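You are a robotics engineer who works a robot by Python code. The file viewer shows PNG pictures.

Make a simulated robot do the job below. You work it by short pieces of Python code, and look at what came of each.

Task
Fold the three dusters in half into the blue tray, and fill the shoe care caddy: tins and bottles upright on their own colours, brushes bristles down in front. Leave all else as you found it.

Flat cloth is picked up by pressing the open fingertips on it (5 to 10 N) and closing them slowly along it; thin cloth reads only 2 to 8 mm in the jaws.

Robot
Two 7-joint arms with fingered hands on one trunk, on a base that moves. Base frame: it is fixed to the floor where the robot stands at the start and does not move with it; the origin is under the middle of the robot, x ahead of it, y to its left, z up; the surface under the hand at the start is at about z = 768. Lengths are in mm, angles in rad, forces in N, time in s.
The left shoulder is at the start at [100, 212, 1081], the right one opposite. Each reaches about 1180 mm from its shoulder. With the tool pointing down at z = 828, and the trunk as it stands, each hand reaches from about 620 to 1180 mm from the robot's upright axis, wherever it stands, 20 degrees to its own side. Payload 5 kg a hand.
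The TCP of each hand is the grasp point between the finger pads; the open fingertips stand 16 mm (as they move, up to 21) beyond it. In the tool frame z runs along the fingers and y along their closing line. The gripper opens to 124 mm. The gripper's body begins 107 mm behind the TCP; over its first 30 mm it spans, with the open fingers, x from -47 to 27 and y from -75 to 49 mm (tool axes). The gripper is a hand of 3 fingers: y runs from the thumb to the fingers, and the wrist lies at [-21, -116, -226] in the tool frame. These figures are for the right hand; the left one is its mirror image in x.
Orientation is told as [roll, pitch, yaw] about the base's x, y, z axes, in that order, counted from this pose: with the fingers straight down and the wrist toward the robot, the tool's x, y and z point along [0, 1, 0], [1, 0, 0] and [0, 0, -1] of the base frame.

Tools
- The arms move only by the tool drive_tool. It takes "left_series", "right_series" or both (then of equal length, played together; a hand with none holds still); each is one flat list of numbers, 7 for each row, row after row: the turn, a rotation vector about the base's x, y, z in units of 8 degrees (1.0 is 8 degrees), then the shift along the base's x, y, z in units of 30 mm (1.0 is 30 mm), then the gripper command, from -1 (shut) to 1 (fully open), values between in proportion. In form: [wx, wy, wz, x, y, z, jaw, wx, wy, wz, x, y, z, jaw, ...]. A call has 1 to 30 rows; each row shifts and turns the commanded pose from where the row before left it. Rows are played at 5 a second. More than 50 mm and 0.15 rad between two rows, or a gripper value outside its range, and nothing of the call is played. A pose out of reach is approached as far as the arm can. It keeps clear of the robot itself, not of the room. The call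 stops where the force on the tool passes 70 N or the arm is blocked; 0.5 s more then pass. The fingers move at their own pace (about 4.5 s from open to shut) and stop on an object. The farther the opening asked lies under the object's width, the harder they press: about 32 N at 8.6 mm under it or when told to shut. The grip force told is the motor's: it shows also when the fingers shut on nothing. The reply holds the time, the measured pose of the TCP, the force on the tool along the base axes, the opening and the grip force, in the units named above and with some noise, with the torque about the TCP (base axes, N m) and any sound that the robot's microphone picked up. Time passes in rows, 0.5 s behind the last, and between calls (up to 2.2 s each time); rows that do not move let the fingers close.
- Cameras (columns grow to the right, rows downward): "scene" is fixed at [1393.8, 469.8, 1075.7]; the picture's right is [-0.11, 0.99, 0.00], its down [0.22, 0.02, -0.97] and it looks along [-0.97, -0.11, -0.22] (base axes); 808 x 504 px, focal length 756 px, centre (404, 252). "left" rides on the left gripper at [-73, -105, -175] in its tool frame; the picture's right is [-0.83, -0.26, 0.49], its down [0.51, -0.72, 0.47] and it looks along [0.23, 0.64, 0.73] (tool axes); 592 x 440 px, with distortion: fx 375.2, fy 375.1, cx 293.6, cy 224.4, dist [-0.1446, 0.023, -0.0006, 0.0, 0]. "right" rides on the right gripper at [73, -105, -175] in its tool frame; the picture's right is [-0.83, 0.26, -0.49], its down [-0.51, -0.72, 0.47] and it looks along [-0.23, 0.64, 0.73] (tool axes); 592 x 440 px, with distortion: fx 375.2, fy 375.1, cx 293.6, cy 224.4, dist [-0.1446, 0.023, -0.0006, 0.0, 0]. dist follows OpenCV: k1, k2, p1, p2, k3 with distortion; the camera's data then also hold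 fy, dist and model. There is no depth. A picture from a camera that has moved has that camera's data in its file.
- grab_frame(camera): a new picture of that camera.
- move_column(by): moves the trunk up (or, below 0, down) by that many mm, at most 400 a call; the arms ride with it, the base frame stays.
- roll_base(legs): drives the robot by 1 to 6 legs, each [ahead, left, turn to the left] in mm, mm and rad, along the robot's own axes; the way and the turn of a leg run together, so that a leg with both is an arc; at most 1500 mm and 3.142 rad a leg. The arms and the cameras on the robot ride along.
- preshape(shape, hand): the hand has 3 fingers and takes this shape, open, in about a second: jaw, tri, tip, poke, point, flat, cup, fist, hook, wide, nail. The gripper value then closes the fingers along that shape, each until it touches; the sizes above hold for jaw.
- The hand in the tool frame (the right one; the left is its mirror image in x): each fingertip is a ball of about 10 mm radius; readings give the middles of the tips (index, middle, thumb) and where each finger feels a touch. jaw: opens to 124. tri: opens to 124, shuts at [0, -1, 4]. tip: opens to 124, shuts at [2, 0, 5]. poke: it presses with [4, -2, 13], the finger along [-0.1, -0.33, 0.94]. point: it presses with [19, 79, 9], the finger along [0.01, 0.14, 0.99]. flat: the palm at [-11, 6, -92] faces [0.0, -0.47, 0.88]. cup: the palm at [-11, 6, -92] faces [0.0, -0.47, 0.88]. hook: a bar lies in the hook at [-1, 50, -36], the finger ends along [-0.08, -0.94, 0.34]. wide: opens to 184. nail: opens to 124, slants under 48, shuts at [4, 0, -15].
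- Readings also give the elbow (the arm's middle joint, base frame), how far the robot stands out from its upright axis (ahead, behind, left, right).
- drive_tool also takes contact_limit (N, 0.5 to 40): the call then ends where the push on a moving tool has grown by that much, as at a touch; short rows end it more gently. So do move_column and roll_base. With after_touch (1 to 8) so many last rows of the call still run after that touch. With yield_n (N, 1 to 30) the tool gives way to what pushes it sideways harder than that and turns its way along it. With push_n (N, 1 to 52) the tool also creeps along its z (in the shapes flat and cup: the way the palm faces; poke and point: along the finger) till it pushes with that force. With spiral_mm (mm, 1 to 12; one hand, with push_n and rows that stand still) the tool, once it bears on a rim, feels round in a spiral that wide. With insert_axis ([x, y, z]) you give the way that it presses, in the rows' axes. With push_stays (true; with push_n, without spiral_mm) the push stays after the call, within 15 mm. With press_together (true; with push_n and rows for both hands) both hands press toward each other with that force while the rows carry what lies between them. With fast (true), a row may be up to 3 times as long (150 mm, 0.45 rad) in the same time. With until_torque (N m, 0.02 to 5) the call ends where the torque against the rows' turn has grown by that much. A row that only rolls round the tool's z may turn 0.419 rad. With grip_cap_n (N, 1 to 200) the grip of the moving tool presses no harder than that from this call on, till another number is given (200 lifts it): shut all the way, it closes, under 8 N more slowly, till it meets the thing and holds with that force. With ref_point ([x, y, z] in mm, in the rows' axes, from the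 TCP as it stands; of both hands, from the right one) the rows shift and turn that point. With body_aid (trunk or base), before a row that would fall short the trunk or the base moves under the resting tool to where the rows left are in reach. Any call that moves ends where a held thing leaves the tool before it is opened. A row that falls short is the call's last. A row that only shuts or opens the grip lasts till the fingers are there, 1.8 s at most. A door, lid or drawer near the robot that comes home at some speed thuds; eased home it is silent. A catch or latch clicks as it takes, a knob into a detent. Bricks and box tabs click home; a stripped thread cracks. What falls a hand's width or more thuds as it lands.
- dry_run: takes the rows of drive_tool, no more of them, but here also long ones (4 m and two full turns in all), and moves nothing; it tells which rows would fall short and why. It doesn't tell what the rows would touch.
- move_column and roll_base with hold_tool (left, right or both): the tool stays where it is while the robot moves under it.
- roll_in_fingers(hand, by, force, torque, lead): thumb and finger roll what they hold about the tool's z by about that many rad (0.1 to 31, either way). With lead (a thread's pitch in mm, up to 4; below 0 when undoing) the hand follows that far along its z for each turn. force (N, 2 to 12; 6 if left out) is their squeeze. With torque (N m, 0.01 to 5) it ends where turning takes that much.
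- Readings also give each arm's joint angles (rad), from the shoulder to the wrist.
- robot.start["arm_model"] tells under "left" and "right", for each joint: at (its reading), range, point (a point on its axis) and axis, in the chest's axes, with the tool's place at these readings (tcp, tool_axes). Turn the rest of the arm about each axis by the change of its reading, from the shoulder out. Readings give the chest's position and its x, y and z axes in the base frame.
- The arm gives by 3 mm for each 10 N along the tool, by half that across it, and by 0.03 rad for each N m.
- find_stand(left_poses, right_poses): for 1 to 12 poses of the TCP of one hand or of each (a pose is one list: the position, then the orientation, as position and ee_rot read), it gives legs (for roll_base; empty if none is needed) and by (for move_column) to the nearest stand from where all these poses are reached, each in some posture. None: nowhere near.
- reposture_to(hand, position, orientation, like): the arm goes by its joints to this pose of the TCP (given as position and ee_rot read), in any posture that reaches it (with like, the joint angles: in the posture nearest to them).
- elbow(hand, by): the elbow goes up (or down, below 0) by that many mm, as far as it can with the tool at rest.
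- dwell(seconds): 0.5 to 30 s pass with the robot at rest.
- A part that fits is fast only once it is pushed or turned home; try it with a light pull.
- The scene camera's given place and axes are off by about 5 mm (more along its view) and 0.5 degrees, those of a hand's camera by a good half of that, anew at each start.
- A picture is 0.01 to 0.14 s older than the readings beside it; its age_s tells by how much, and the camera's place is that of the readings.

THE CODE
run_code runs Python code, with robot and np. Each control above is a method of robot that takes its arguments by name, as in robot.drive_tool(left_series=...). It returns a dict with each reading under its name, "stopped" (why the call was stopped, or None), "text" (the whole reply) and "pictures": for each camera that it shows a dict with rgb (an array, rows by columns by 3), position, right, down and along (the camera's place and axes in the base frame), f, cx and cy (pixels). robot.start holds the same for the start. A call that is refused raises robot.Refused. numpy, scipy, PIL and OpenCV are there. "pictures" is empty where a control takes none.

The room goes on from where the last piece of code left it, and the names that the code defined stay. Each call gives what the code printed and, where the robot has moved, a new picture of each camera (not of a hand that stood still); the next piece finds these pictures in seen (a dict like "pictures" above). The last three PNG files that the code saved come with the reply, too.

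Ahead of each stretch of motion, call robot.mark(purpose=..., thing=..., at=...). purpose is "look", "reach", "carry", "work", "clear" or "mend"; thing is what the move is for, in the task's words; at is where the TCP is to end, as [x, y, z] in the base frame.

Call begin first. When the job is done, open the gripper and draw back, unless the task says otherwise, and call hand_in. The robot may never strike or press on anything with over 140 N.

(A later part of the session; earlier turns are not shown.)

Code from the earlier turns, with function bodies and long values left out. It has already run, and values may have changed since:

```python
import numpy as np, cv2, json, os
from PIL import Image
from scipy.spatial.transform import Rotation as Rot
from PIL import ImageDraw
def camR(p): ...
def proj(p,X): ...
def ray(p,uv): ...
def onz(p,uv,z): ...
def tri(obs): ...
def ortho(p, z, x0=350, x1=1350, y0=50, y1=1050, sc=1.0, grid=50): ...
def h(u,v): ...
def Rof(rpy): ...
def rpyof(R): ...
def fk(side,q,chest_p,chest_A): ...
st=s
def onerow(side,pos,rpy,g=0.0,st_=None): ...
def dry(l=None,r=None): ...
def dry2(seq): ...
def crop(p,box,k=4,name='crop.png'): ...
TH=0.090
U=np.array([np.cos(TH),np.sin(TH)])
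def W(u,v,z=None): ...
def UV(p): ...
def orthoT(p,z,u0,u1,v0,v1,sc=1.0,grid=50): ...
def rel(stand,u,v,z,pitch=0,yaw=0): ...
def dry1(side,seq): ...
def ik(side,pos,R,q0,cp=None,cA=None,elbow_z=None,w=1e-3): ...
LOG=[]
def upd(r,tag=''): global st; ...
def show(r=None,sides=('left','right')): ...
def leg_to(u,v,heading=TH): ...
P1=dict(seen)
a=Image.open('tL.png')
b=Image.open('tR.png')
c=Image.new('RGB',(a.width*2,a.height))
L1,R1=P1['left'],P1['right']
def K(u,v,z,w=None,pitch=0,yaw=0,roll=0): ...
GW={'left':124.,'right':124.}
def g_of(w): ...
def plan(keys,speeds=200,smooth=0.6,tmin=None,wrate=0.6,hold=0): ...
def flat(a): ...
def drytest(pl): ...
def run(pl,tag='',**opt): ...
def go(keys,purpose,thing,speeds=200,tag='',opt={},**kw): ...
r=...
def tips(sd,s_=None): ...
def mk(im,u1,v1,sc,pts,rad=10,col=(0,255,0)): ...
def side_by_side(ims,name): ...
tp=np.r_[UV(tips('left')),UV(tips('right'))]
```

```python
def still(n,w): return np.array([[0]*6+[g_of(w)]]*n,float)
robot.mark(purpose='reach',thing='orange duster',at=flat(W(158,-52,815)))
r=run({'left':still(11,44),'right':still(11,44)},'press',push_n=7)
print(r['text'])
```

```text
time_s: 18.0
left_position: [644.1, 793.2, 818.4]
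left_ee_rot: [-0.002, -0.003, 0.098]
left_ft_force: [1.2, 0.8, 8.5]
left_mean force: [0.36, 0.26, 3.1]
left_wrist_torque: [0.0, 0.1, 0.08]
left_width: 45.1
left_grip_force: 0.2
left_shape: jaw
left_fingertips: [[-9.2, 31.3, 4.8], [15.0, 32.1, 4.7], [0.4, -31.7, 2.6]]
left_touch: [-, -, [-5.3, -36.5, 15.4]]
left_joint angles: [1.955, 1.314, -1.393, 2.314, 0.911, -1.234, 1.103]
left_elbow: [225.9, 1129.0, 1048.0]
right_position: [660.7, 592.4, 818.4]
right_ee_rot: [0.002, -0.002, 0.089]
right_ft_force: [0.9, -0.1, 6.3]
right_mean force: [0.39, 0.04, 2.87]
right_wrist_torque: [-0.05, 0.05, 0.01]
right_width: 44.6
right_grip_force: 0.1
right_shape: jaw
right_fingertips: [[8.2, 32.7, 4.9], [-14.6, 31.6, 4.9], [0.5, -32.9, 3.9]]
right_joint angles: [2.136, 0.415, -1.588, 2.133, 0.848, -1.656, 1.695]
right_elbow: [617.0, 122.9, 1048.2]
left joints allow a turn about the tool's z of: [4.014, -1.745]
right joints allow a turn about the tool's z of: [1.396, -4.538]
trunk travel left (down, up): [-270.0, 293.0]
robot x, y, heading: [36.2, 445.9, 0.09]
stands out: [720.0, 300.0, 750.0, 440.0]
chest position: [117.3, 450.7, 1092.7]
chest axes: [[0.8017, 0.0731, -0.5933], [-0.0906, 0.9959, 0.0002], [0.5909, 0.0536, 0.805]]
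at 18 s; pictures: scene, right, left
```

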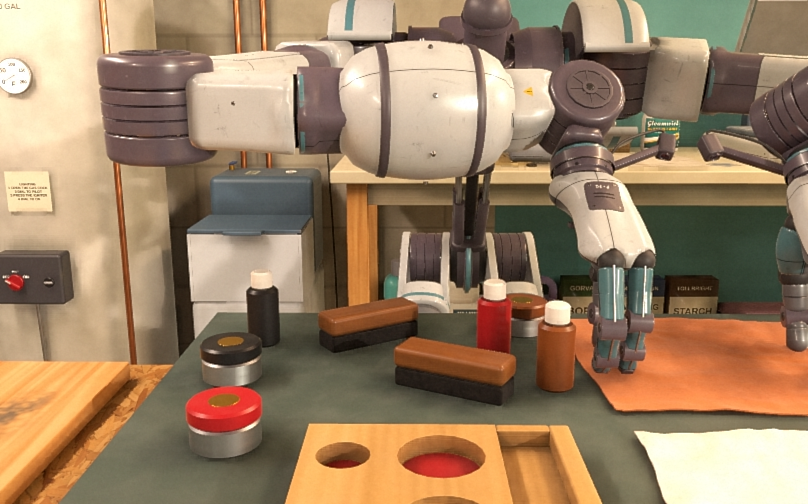

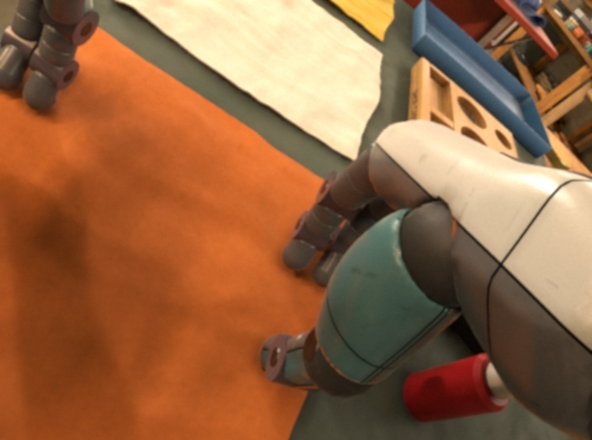

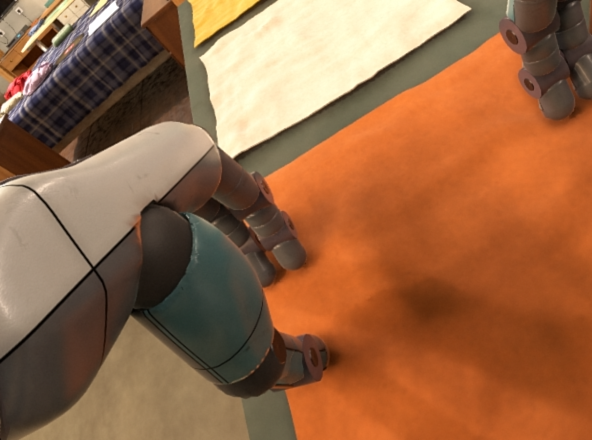

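```python
def closing(w0,step=4,extra=2):
    ws=list(np.arange(w0-step,0,-step))+[0]*(1+extra)
    return np.array([[0]*6+[g_of(w)] for w in ws],float)
robot.mark(purpose='work',thing='orange duster',at=flat(W(158,-52,818)))
r=run({'left':closing(44),'right':closing(44)},'pinch',push_n=7)
show(r)
```

```text
t 22.7 stopped None base [36.2, 446.0, 0.09] chest [117.1, 451.2, 1092.7]
  left uvz [158.9 -49.2] 817.6 rpy [-0.002 -0.008  0.002] F [3.5, 4.0, 8.4] w 3.5 grip 32.1
     q [1.95, 1.318, -1.389, 2.314, 0.908, -1.223, 1.096] elbow uvz [-230.  322.] 1047.9 tips [[-11.8, 9.4, 4.7], [15.2, 6.1, 1.4], [-0.1, 1.4, -2.6]]
  right uvz [ 155.2 -251.7] 816.9 rpy [ 0.005 -0.005  0.001] F [-0.8, 1.8, 7.2] w 4.6 grip 32.5
     q [2.129, 0.415, -1.588, 2.136, 0.841, -1.655, 1.695] elbow uvz [  71. -716.] 1045.0 tips [[10.1, 10.8, 3.8], [-14.7, 10.1, 3.3], [-0.8, -3.7, 0.4]]
   left_mean force [2.07, 0.15, 6.94]
   right_mean force [1.08, 0.59, 6.75]
   right_touch [[15.6, 11.2, 15.1], None, None]
at 23 s; pictures: scene, right, left
```

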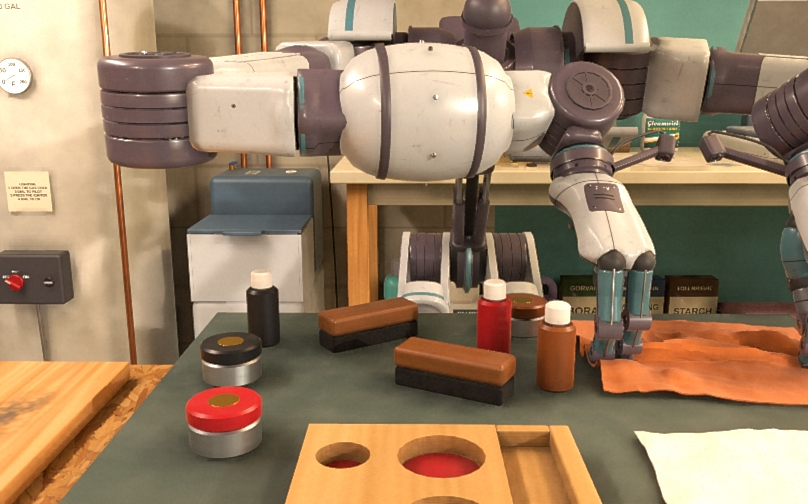

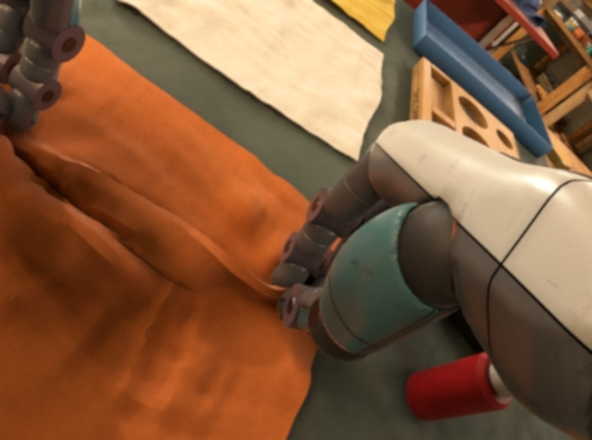

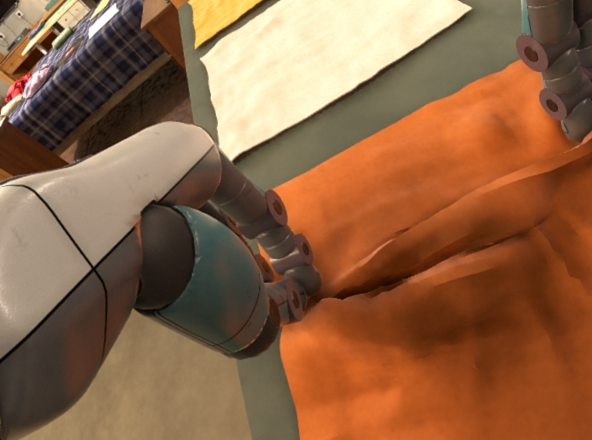

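```python
tp=np.r_[UV(tips('left')),UV(tips('right'))]
side_by_side([mk(orthoT(seen[c],803,0,400,-330,20,1.6),400,20,1.6,tp) for c in ('left','right','scene')],'both.png')
crop(seen['scene'],(540,250,808,430),5,'c1.png')
```

```text
at 23 s; pictures: both.png, c1.png
```

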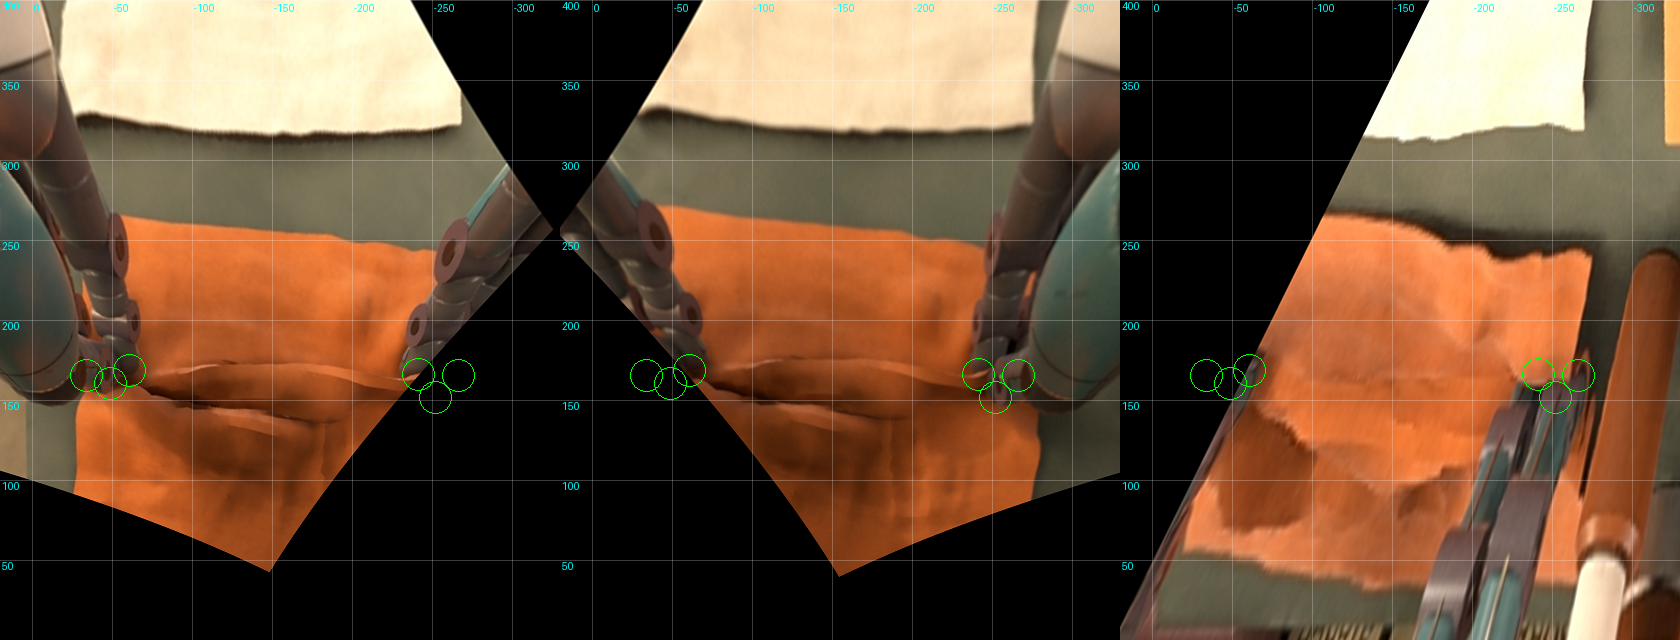

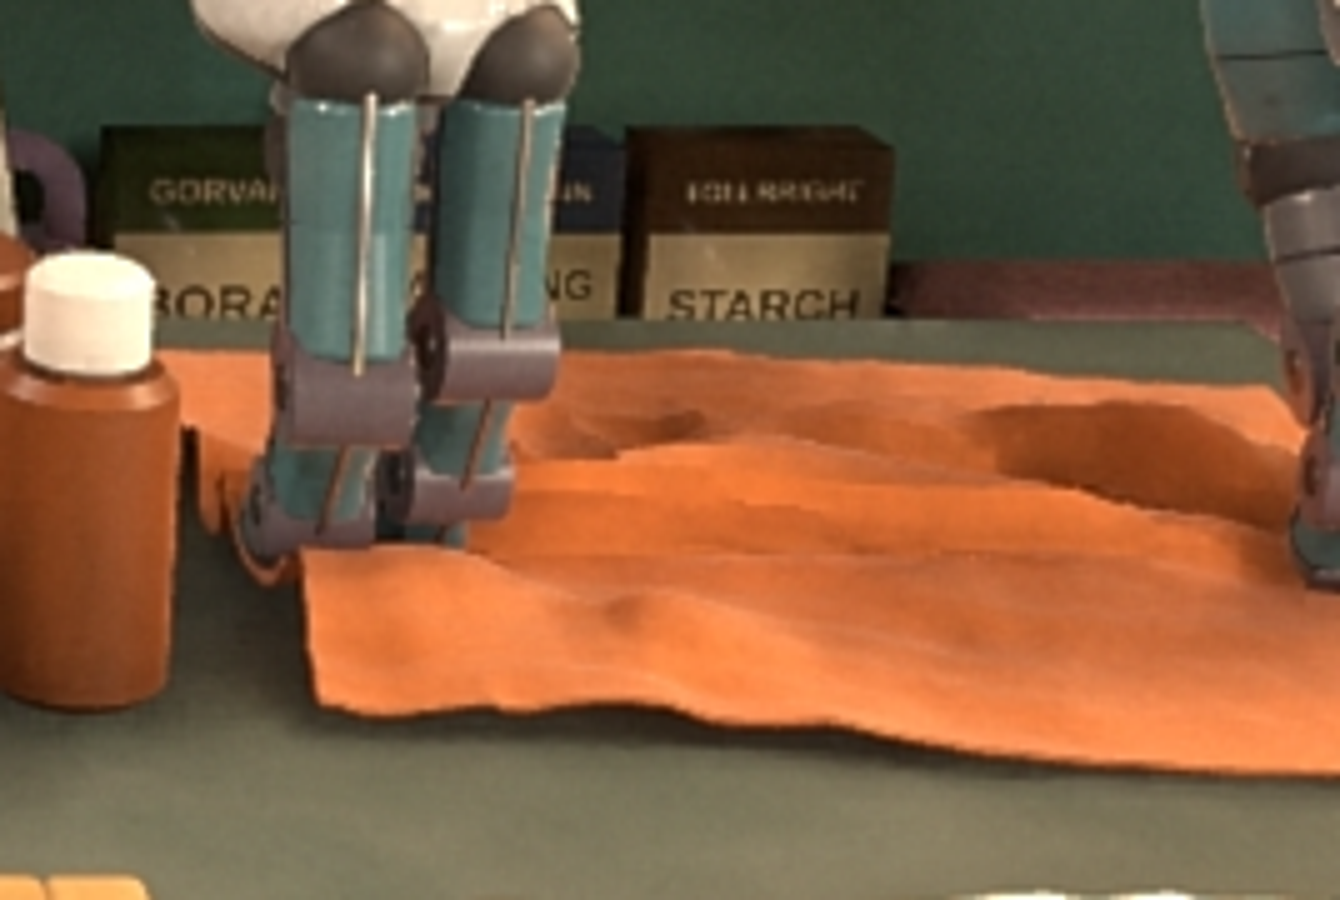

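```python
r=go({'left':[K(159,-50,850,0),K(159,-50,975,0)],'right':[K(156,-252,850,0),K(156,-252,975,0)]},'work','orange duster',speeds=[50,90])
show(r)
crop(seen['scene'],(508,100,808,430),4,'c1.png')
```

```text
t 23.9 stopped stopped in row 5 (left hand): the held thing left the tool; the commanded pose is now the measured one base [36.2, 445.9, 0.09] chest [117.8, 450.9, 1092.6]
  left uvz [157.9 -51.1] 837.8 rpy [-0.003  0.007 -0.003] F [-0.3, 0.1, 0.2] w 0.0 grip 31.8
     q [1.976, 1.314, -1.36, 2.313, 0.972, -1.26, 1.068] elbow uvz [-228.  321.] 1052.2 tips [[-10.7, 8.9, 5.3], [16.4, 6.2, 1.9], [0.3, 2.9, -0.7]]
  right uvz [ 156.1 -253.8] 837.1 rpy [-0.004  0.007  0.001] F [-0.1, 0.2, 0.0] w 3.0 grip 31.9
     q [2.15, 0.415, -1.555, 2.133, 0.888, -1.679, 1.674] elbow uvz [  72. -716.] 1055.0 tips [[10.1, 10.8, 3.8], [-15.0, 9.4, 3.1], [-0.4, -1.7, 1.0]]
at 24 s; pictures: scene, right, left, c1.png
```

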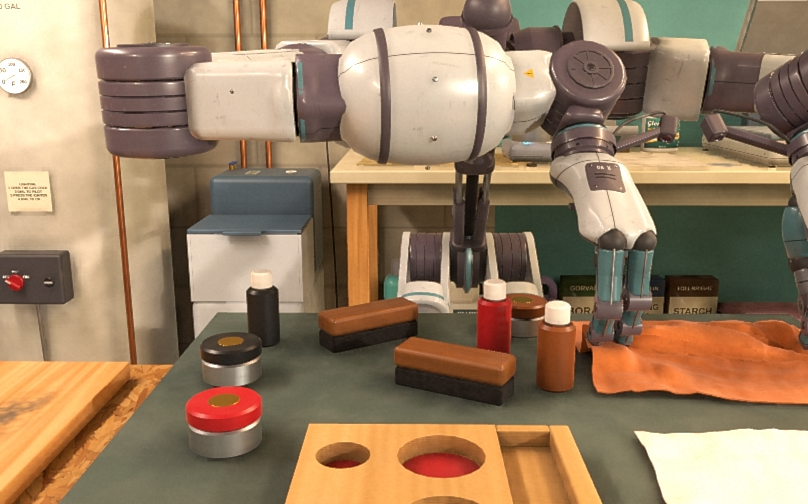

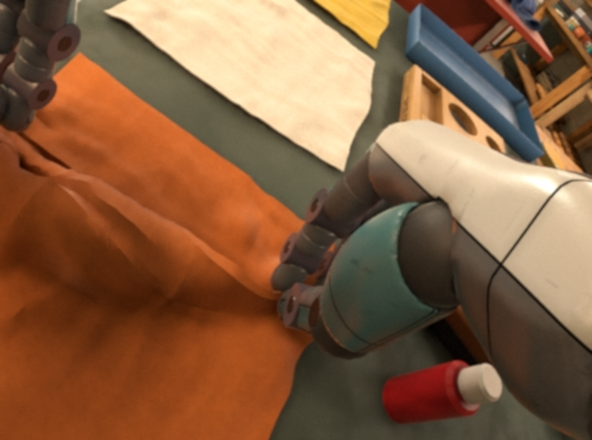

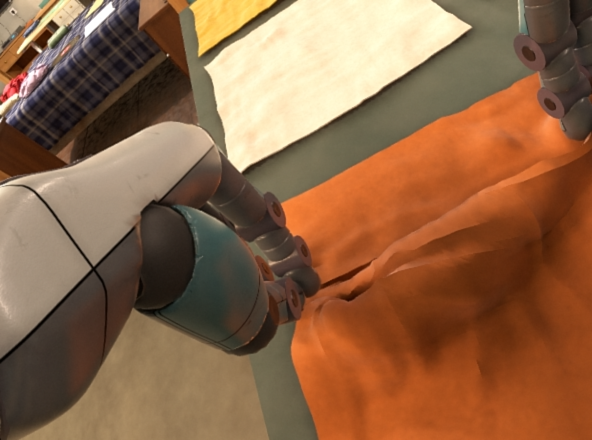

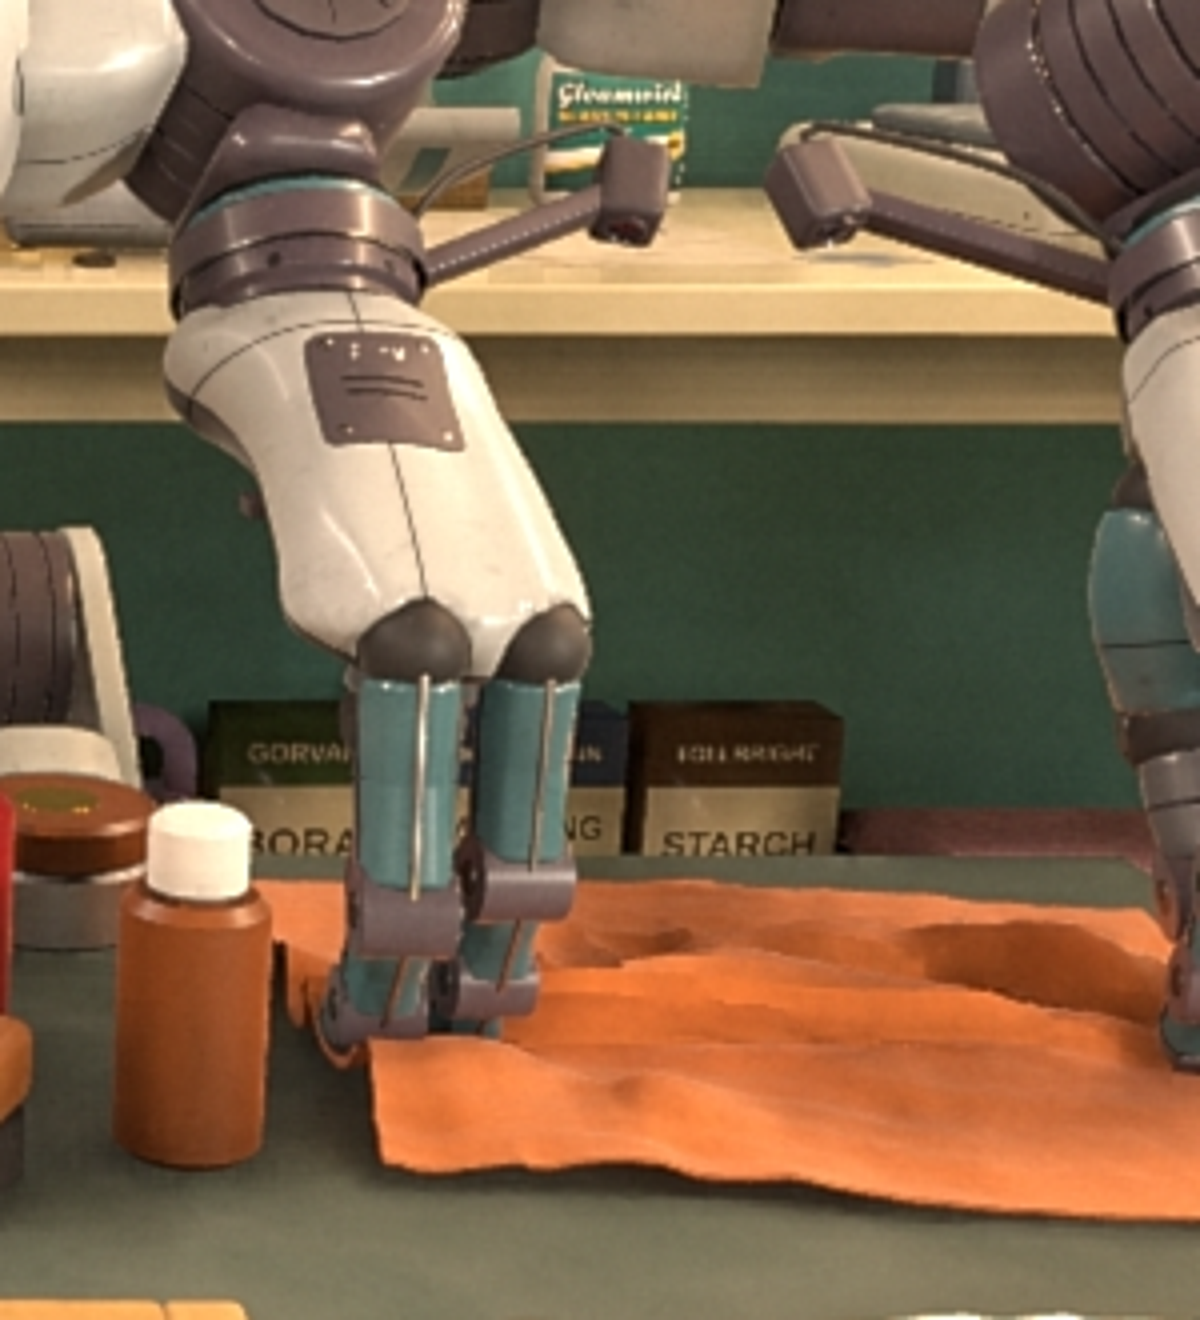

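```python
def pic(c): 
    r=robot.grab_frame(camera=c); return r['pictures'][c]
Pa={c:pic(c) for c in ('scene','left','right')}
crop(Pa['scene'],(540,250,808,430),5,'c1.png')
pp=[l for l in LOG if l[0]=='pinch'][-1][1]
side_by_side([crop(pp['left'],(230,180,430,380),4,'t.png'),crop(Pa['left'],(230,180,430,380),4,'t.png')],'c2.png')
side_by_side([crop(pp['right'],(0,60,330,360),3,'t.png'),crop(Pa['right'],(0,60,330,360),3,'t.png')],'c3.png'); os.remove('t.png')
```

```text
Traceback (most recent call last):
  File "code20", line 6, in <module>
    pp=[l for l in LOG if l[0]=='pinch'][-1][1]
       ~~~~~~~~~~~~~~~~~~~~~~~~~~~~~~~~~^^^^
IndexError: list index out of range
at 24 s; pictures: c1.png
```

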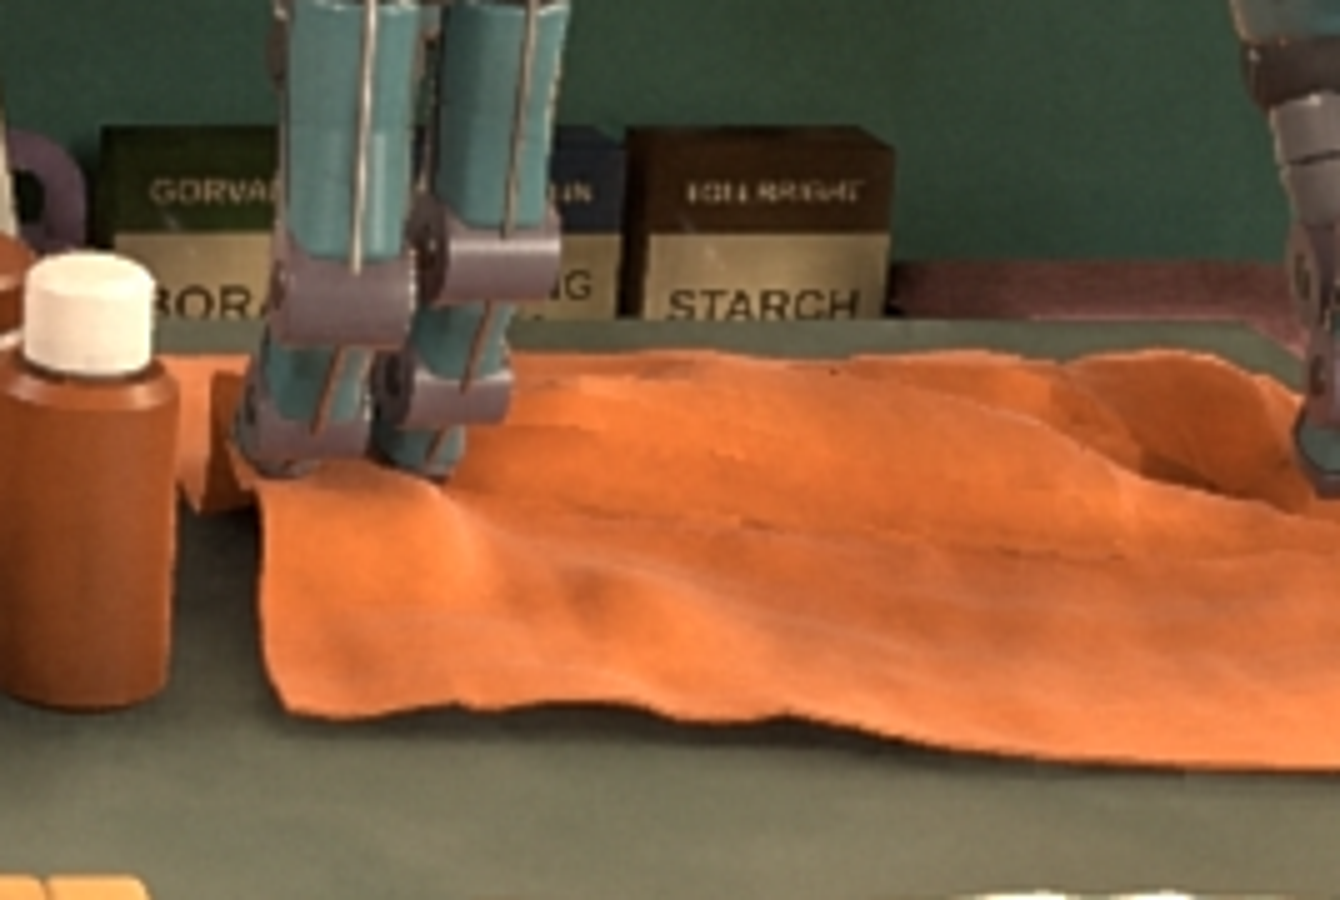

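```python
print([l[0] for l in LOG]); print(sorted(os.listdir('pics'))[-12:])
side_by_side([crop(Pa['left'],(200,140,460,400),4,'t.png')],'c2.png')
side_by_side([crop(Pa['right'],(0,40,360,360),4,'t.png')],'c3.png'); os.remove('t.png')
```

```text
['start']
['045_left.json', '045_left.png', '045_right.json', '045_right.png', '045_scene.json', '045_scene.png', '046_scene.json', '046_scene.png', '047_left.json', '047_left.png', '048_right.json', '048_right.png']
at 24 s; pictures: c2.png, c3.png
```

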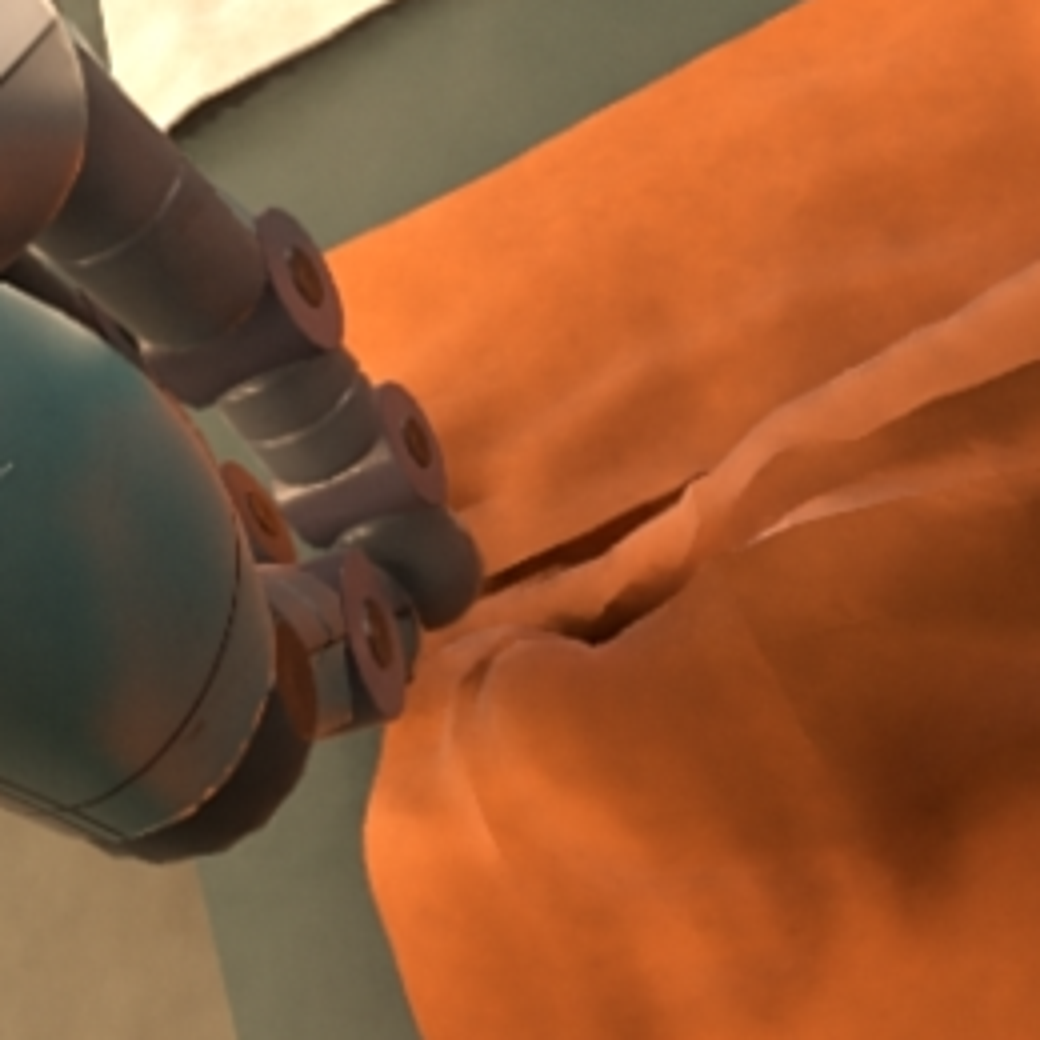

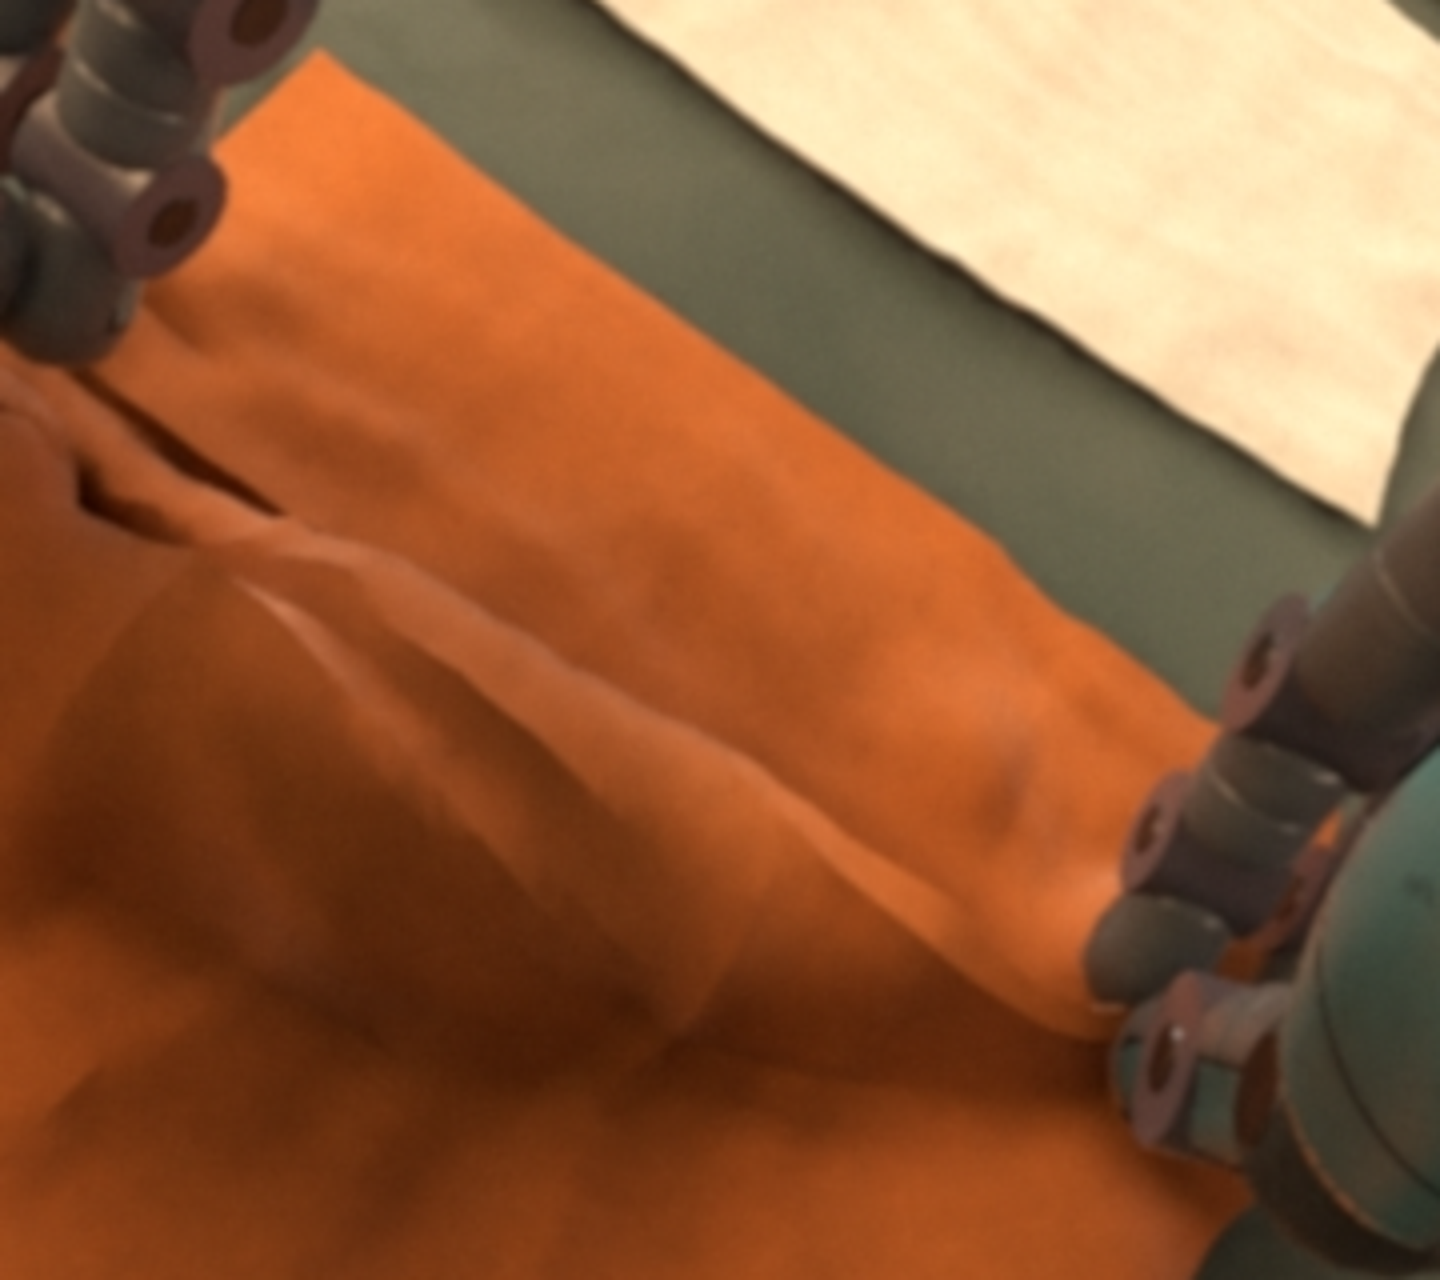

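```python
import glob
def loadpic(fn):
    j=json.load(open(fn[:-4]+'.json')); p={k:(np.array(v) if isinstance(v,list) else v) for k,v in j.items()}
    p['rgb']=np.array(Image.open(fn).convert('RGB')); return p
print(json.load(open('pics/047_left.json')))
robot.mark(purpose='mend',thing='orange duster',at=flat(W(159,-53,818)))
GW['left']=0
pl=plan({'left':[K(159,-53,839,54),K(159,-53,826,54)]},speeds=[20,30],tmin=[1.8,0.4])
r=run(pl)
r=run({'left':np.r_[still(6,54),closing(54)]},push_n=7)
show(r)
```

```text
{'position': [546.7, 711.5, 1014.8], 'right': [-0.1932, -0.8513, -0.4879], 'down': [-0.7655, 0.4419, -0.4678], 'along': [0.6138, 0.283, -0.737], 'f': 375.2, 'cx': 293.6, 'cy': 224.4, 'fy': 375.1, 'dist': [-0.1446, 0.023, -0.0006, 0.0, 0], 'model': 'radial', 'age_s': 0.039}
t 35.0 stopped None base [36.2, 446.0, 0.09] chest [117.3, 451.3, 1092.7]
  left uvz [159.3 -52. ] 816.6 rpy [-0.005 -0.005 -0.001] F [-0.3, 2.3, 7.1] w 9.2 grip 32.1
     q [1.927, 1.311, -1.365, 2.313, 0.909, -1.23, 1.093] elbow uvz [-228.  321.] 1044.0 tips [[-9.9, 12.9, 4.6], [15.5, 10.8, 2.2], [-2.1, -6.3, 1.1]]
  right uvz [ 156.1 -253.2] 837.3 rpy [-0.005  0.007  0.001] F [-0.1, 0.0, 0.1] w 3.0 grip 31.9
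     q [2.15, 0.414, -1.555, 2.133, 0.888, -1.679, 1.674] elbow uvz [  72. -715.] 1054.9 tips [[10.1, 10.8, 3.8], [-15.0, 9.4, 3.1], [-0.4, -1.7, 1.0]]
   left_mean force [0.79, 0.12, 6.06]
   left_touch [[-15.4, 13.5, 15.2], None, None]
   right_mean force [-0.08, 0.17, -0.09]
at 35 s; pictures: scene, left
```

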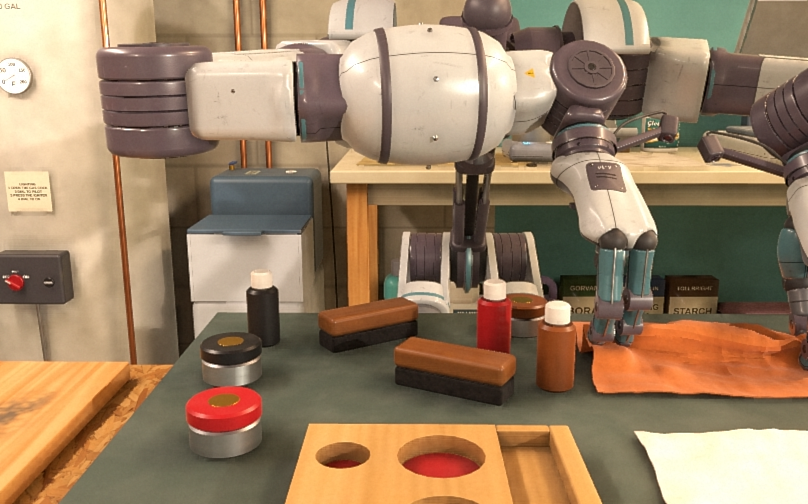

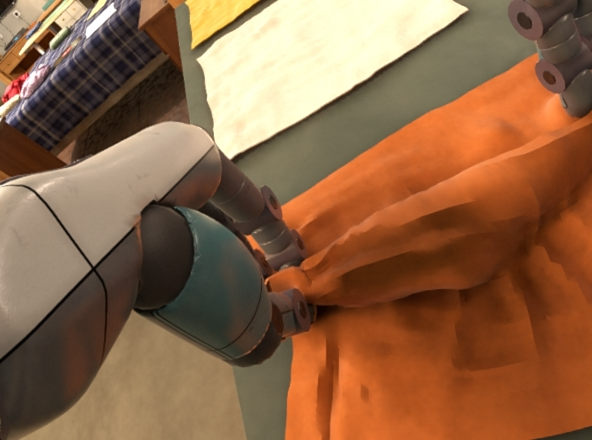

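```python
r=go({'left':[K(159,-53,850,0),K(159,-54,975,0)],'right':[K(157,-252,850,0),K(159,-251,975,0)]},'work','orange duster',speeds=[45,80])
show(r)
```

```text
t 38.4 stopped None base [36.3, 445.9, 0.09] chest [118.3, 450.9, 1092.1]
  left uvz [158.7 -54.5] 972.0 rpy [ 0.003  0.007 -0.003] F [0.2, 0.0, -0.2] w 4.6 grip 31.9
     q [2.161, 1.269, -1.213, 2.276, 1.227, -1.468, 0.984] elbow uvz [-206.  314.] 1084.0 tips [[-4.1, 13.7, 3.7], [15.0, 8.9, 2.4], [-0.6, -5.6, 1.7]]
  right uvz [ 159.2 -251.4] 974.8 rpy [-0.003 -0.002  0.001] F [-0.1, 0.0, -0.1] w 3.0 grip 32.1
     q [2.306, 0.398, -1.393, 2.093, 1.105, -1.773, 1.599] elbow uvz [  72. -709.] 1131.0 tips [[10.1, 10.8, 3.8], [-15.0, 9.4, 3.1], [-0.4, -1.7, 1.0]]
at 38 s; pictures: scene, right, left
```

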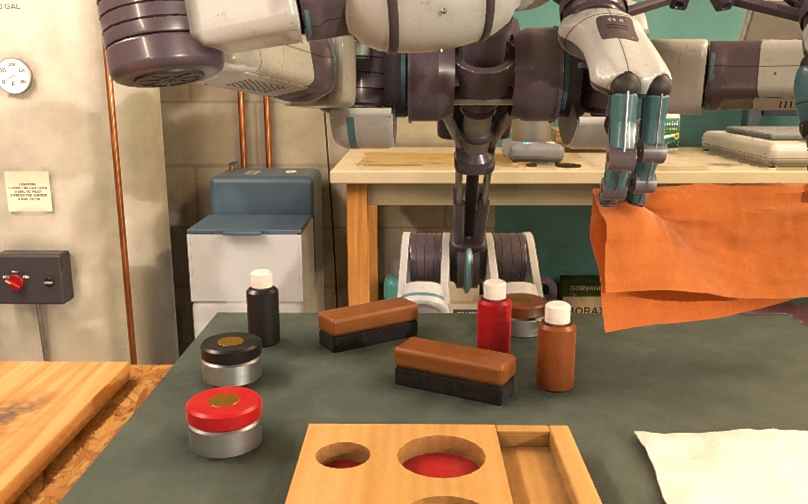

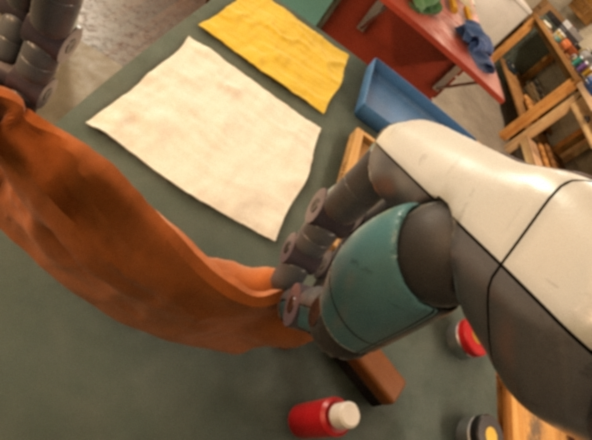

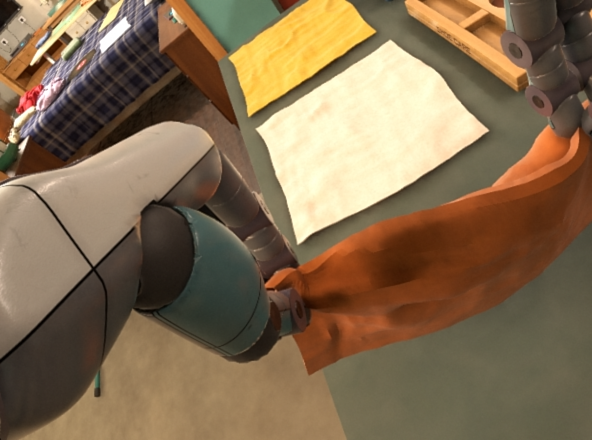

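```python
def onu(p,uv,u):
    d=ray(p,uv)[0]; c=p['position']; n=np.r_[U,0]; t=(u-UV(c)[0])/(d@n); X=c+d*t
    return np.r_[UV(X),X[2]].round(1)
crop(seen['scene'],(560,150,808,360),5,'c1.png')
side_by_side([crop(seen['left'],(230,80,592,400),3,'t.png')],'c2.png'); os.remove('t.png')
for q in [(605,332),(700,321),(808,305),(600,292),(700,293),(770,299),(700,186),(595,190)]: print(q,onu(seen['scene'],q,155))
```

```text
(605, 332) [ 155.  -255.4  829.2]
(700, 321) [ 155.  -162.5  841.3]
(808, 305) [155.  -58.6 858.5]
(600, 292) [ 155.  -262.7  870.5]
(700, 293) [ 155.  -165.   870.1]
(770, 299) [155.  -96.2 864.4]
(700, 186) [ 155.  -174.2  975.8]
(595, 190) [ 155.  -273.3  971.7]
at 38 s; pictures: c1.png, c2.png
```

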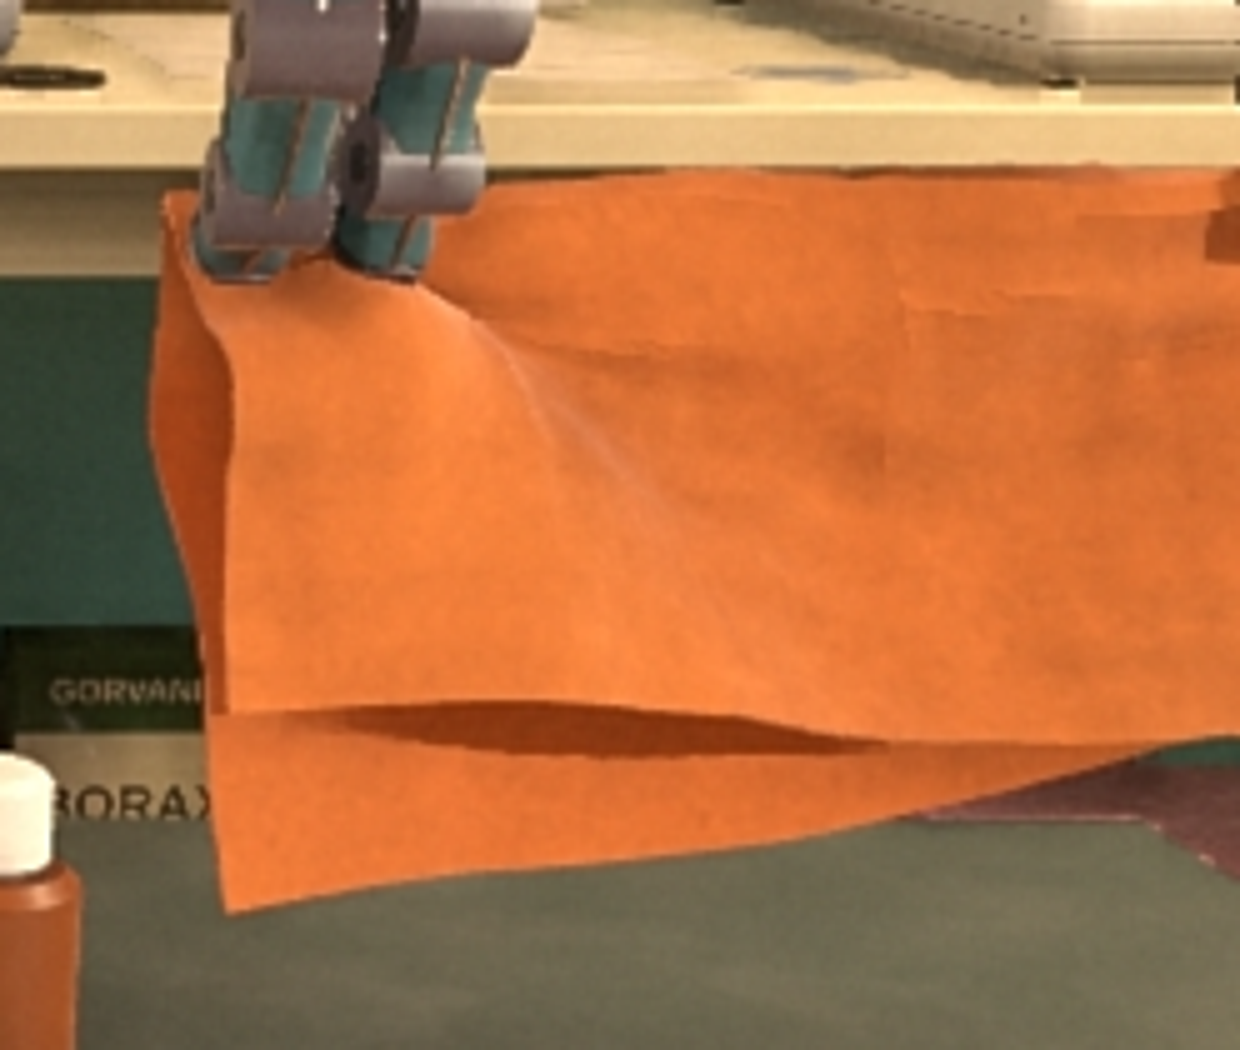

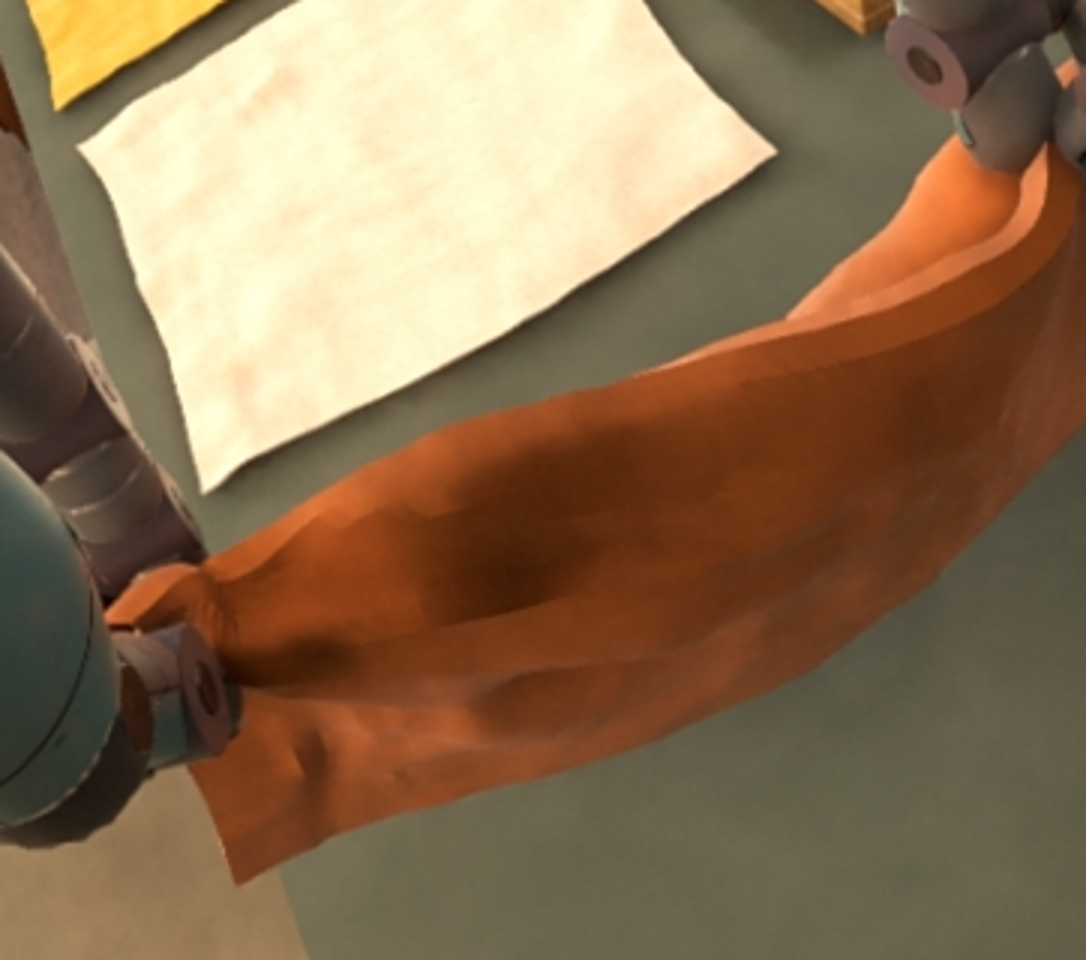

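```python
fl=sorted(glob.glob('pics/*.png')); 
for f in fl:
    if 'scene' not in f:
        j=json.load(open(f[:-4]+'.json')); print(f,UV(j['position']).round(0),j['position'][2])
```

```text
pics/000_left.png [-131. -274.] 1184.7
pics/000_right.png [  57. -684.] 1189.3
pics/001_left.png [-131. -274.] 1184.7
pics/001_right.png [  57. -684.] 1189.3
pics/006_left.png [-131. -274.] 1184.7
pics/006_right.png [  57. -684.] 1189.3
pics/017_left.png [-131. -274.] 1184.7
pics/017_right.png [  57. -684.] 1189.3
pics/024_left.png [-131. -274.] 1184.7
pics/024_right.png [  57. -684.] 1189.3
pics/026_left.png [-131. -274.] 1184.7
pics/026_right.png [  57. -684.] 1189.3
pics/031_left.png [-131. -274.] 1184.7
pics/031_right.png [  57. -684.] 1189.3
pics/033_left.png [  -6. -606.] 1186.5
pics/033_right.png [  57. -684.] 1189.1
pics/035_left.png [  49. -119.] 1186.9
pics/035_right.png [ 119. -192.] 1189.6
pics/038_left.png [  54. -125.] 1012.1
pics/038_right.png [  51. -180.] 1012.1
pics/040_left.png [  53. -125.] 993.9
pics/040_right.png [  51. -180.] 994.2
pics/042_left.png [  52. -123.] 992.9
pics/042_right.png [  50. -180.] 992.9
pics/045_left.png [  54. -124.] 1014.8
pics/045_right.png [  52. -180.] 1013.6
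pics/047_left.png [  54. -124.] 1014.8
pics/048_right.png [  52. -180.] 1013.6
pics/051_left.png [  53. -125.] 992.5
pics/051_right.png [  52. -179.] 1013.7
pics/054_left.png [  55. -129.] 1148.5
pics/054_right.png [  54. -178.] 1150.3
at 38 s; pictures: none, as the robot has not moved
```

```python
PP={n:loadpic(f'pics/{n}.png') for n in ('000_left','000_right','033_left','035_left','035_right','038_right','054_right')}
ims=[orthoT(PP[n],831,640,930,-680,-290,1.4) for n in ('000_left','000_right','033_left')]
ims2=[orthoT(PP[n],831,640,930,-680,-290,1.4) for n in ('035_right','038_right','054_right')]
def grid_save(rows,name):
    w=max(sum(i.width for i in r) for r in rows); hh=sum(max(i.height for i in r) for r in rows)
    c=Image.new('RGB',(w,hh)); y=0
    for r in rows:
        x=0
        for i in r: c.paste(i,(x,y)); x+=i.width
        y+=max(i.height for i in r)
    c.save(name)
grid_save([ims,ims2],'both.png')
```

```text
at 38 s; pictures: both.png
```

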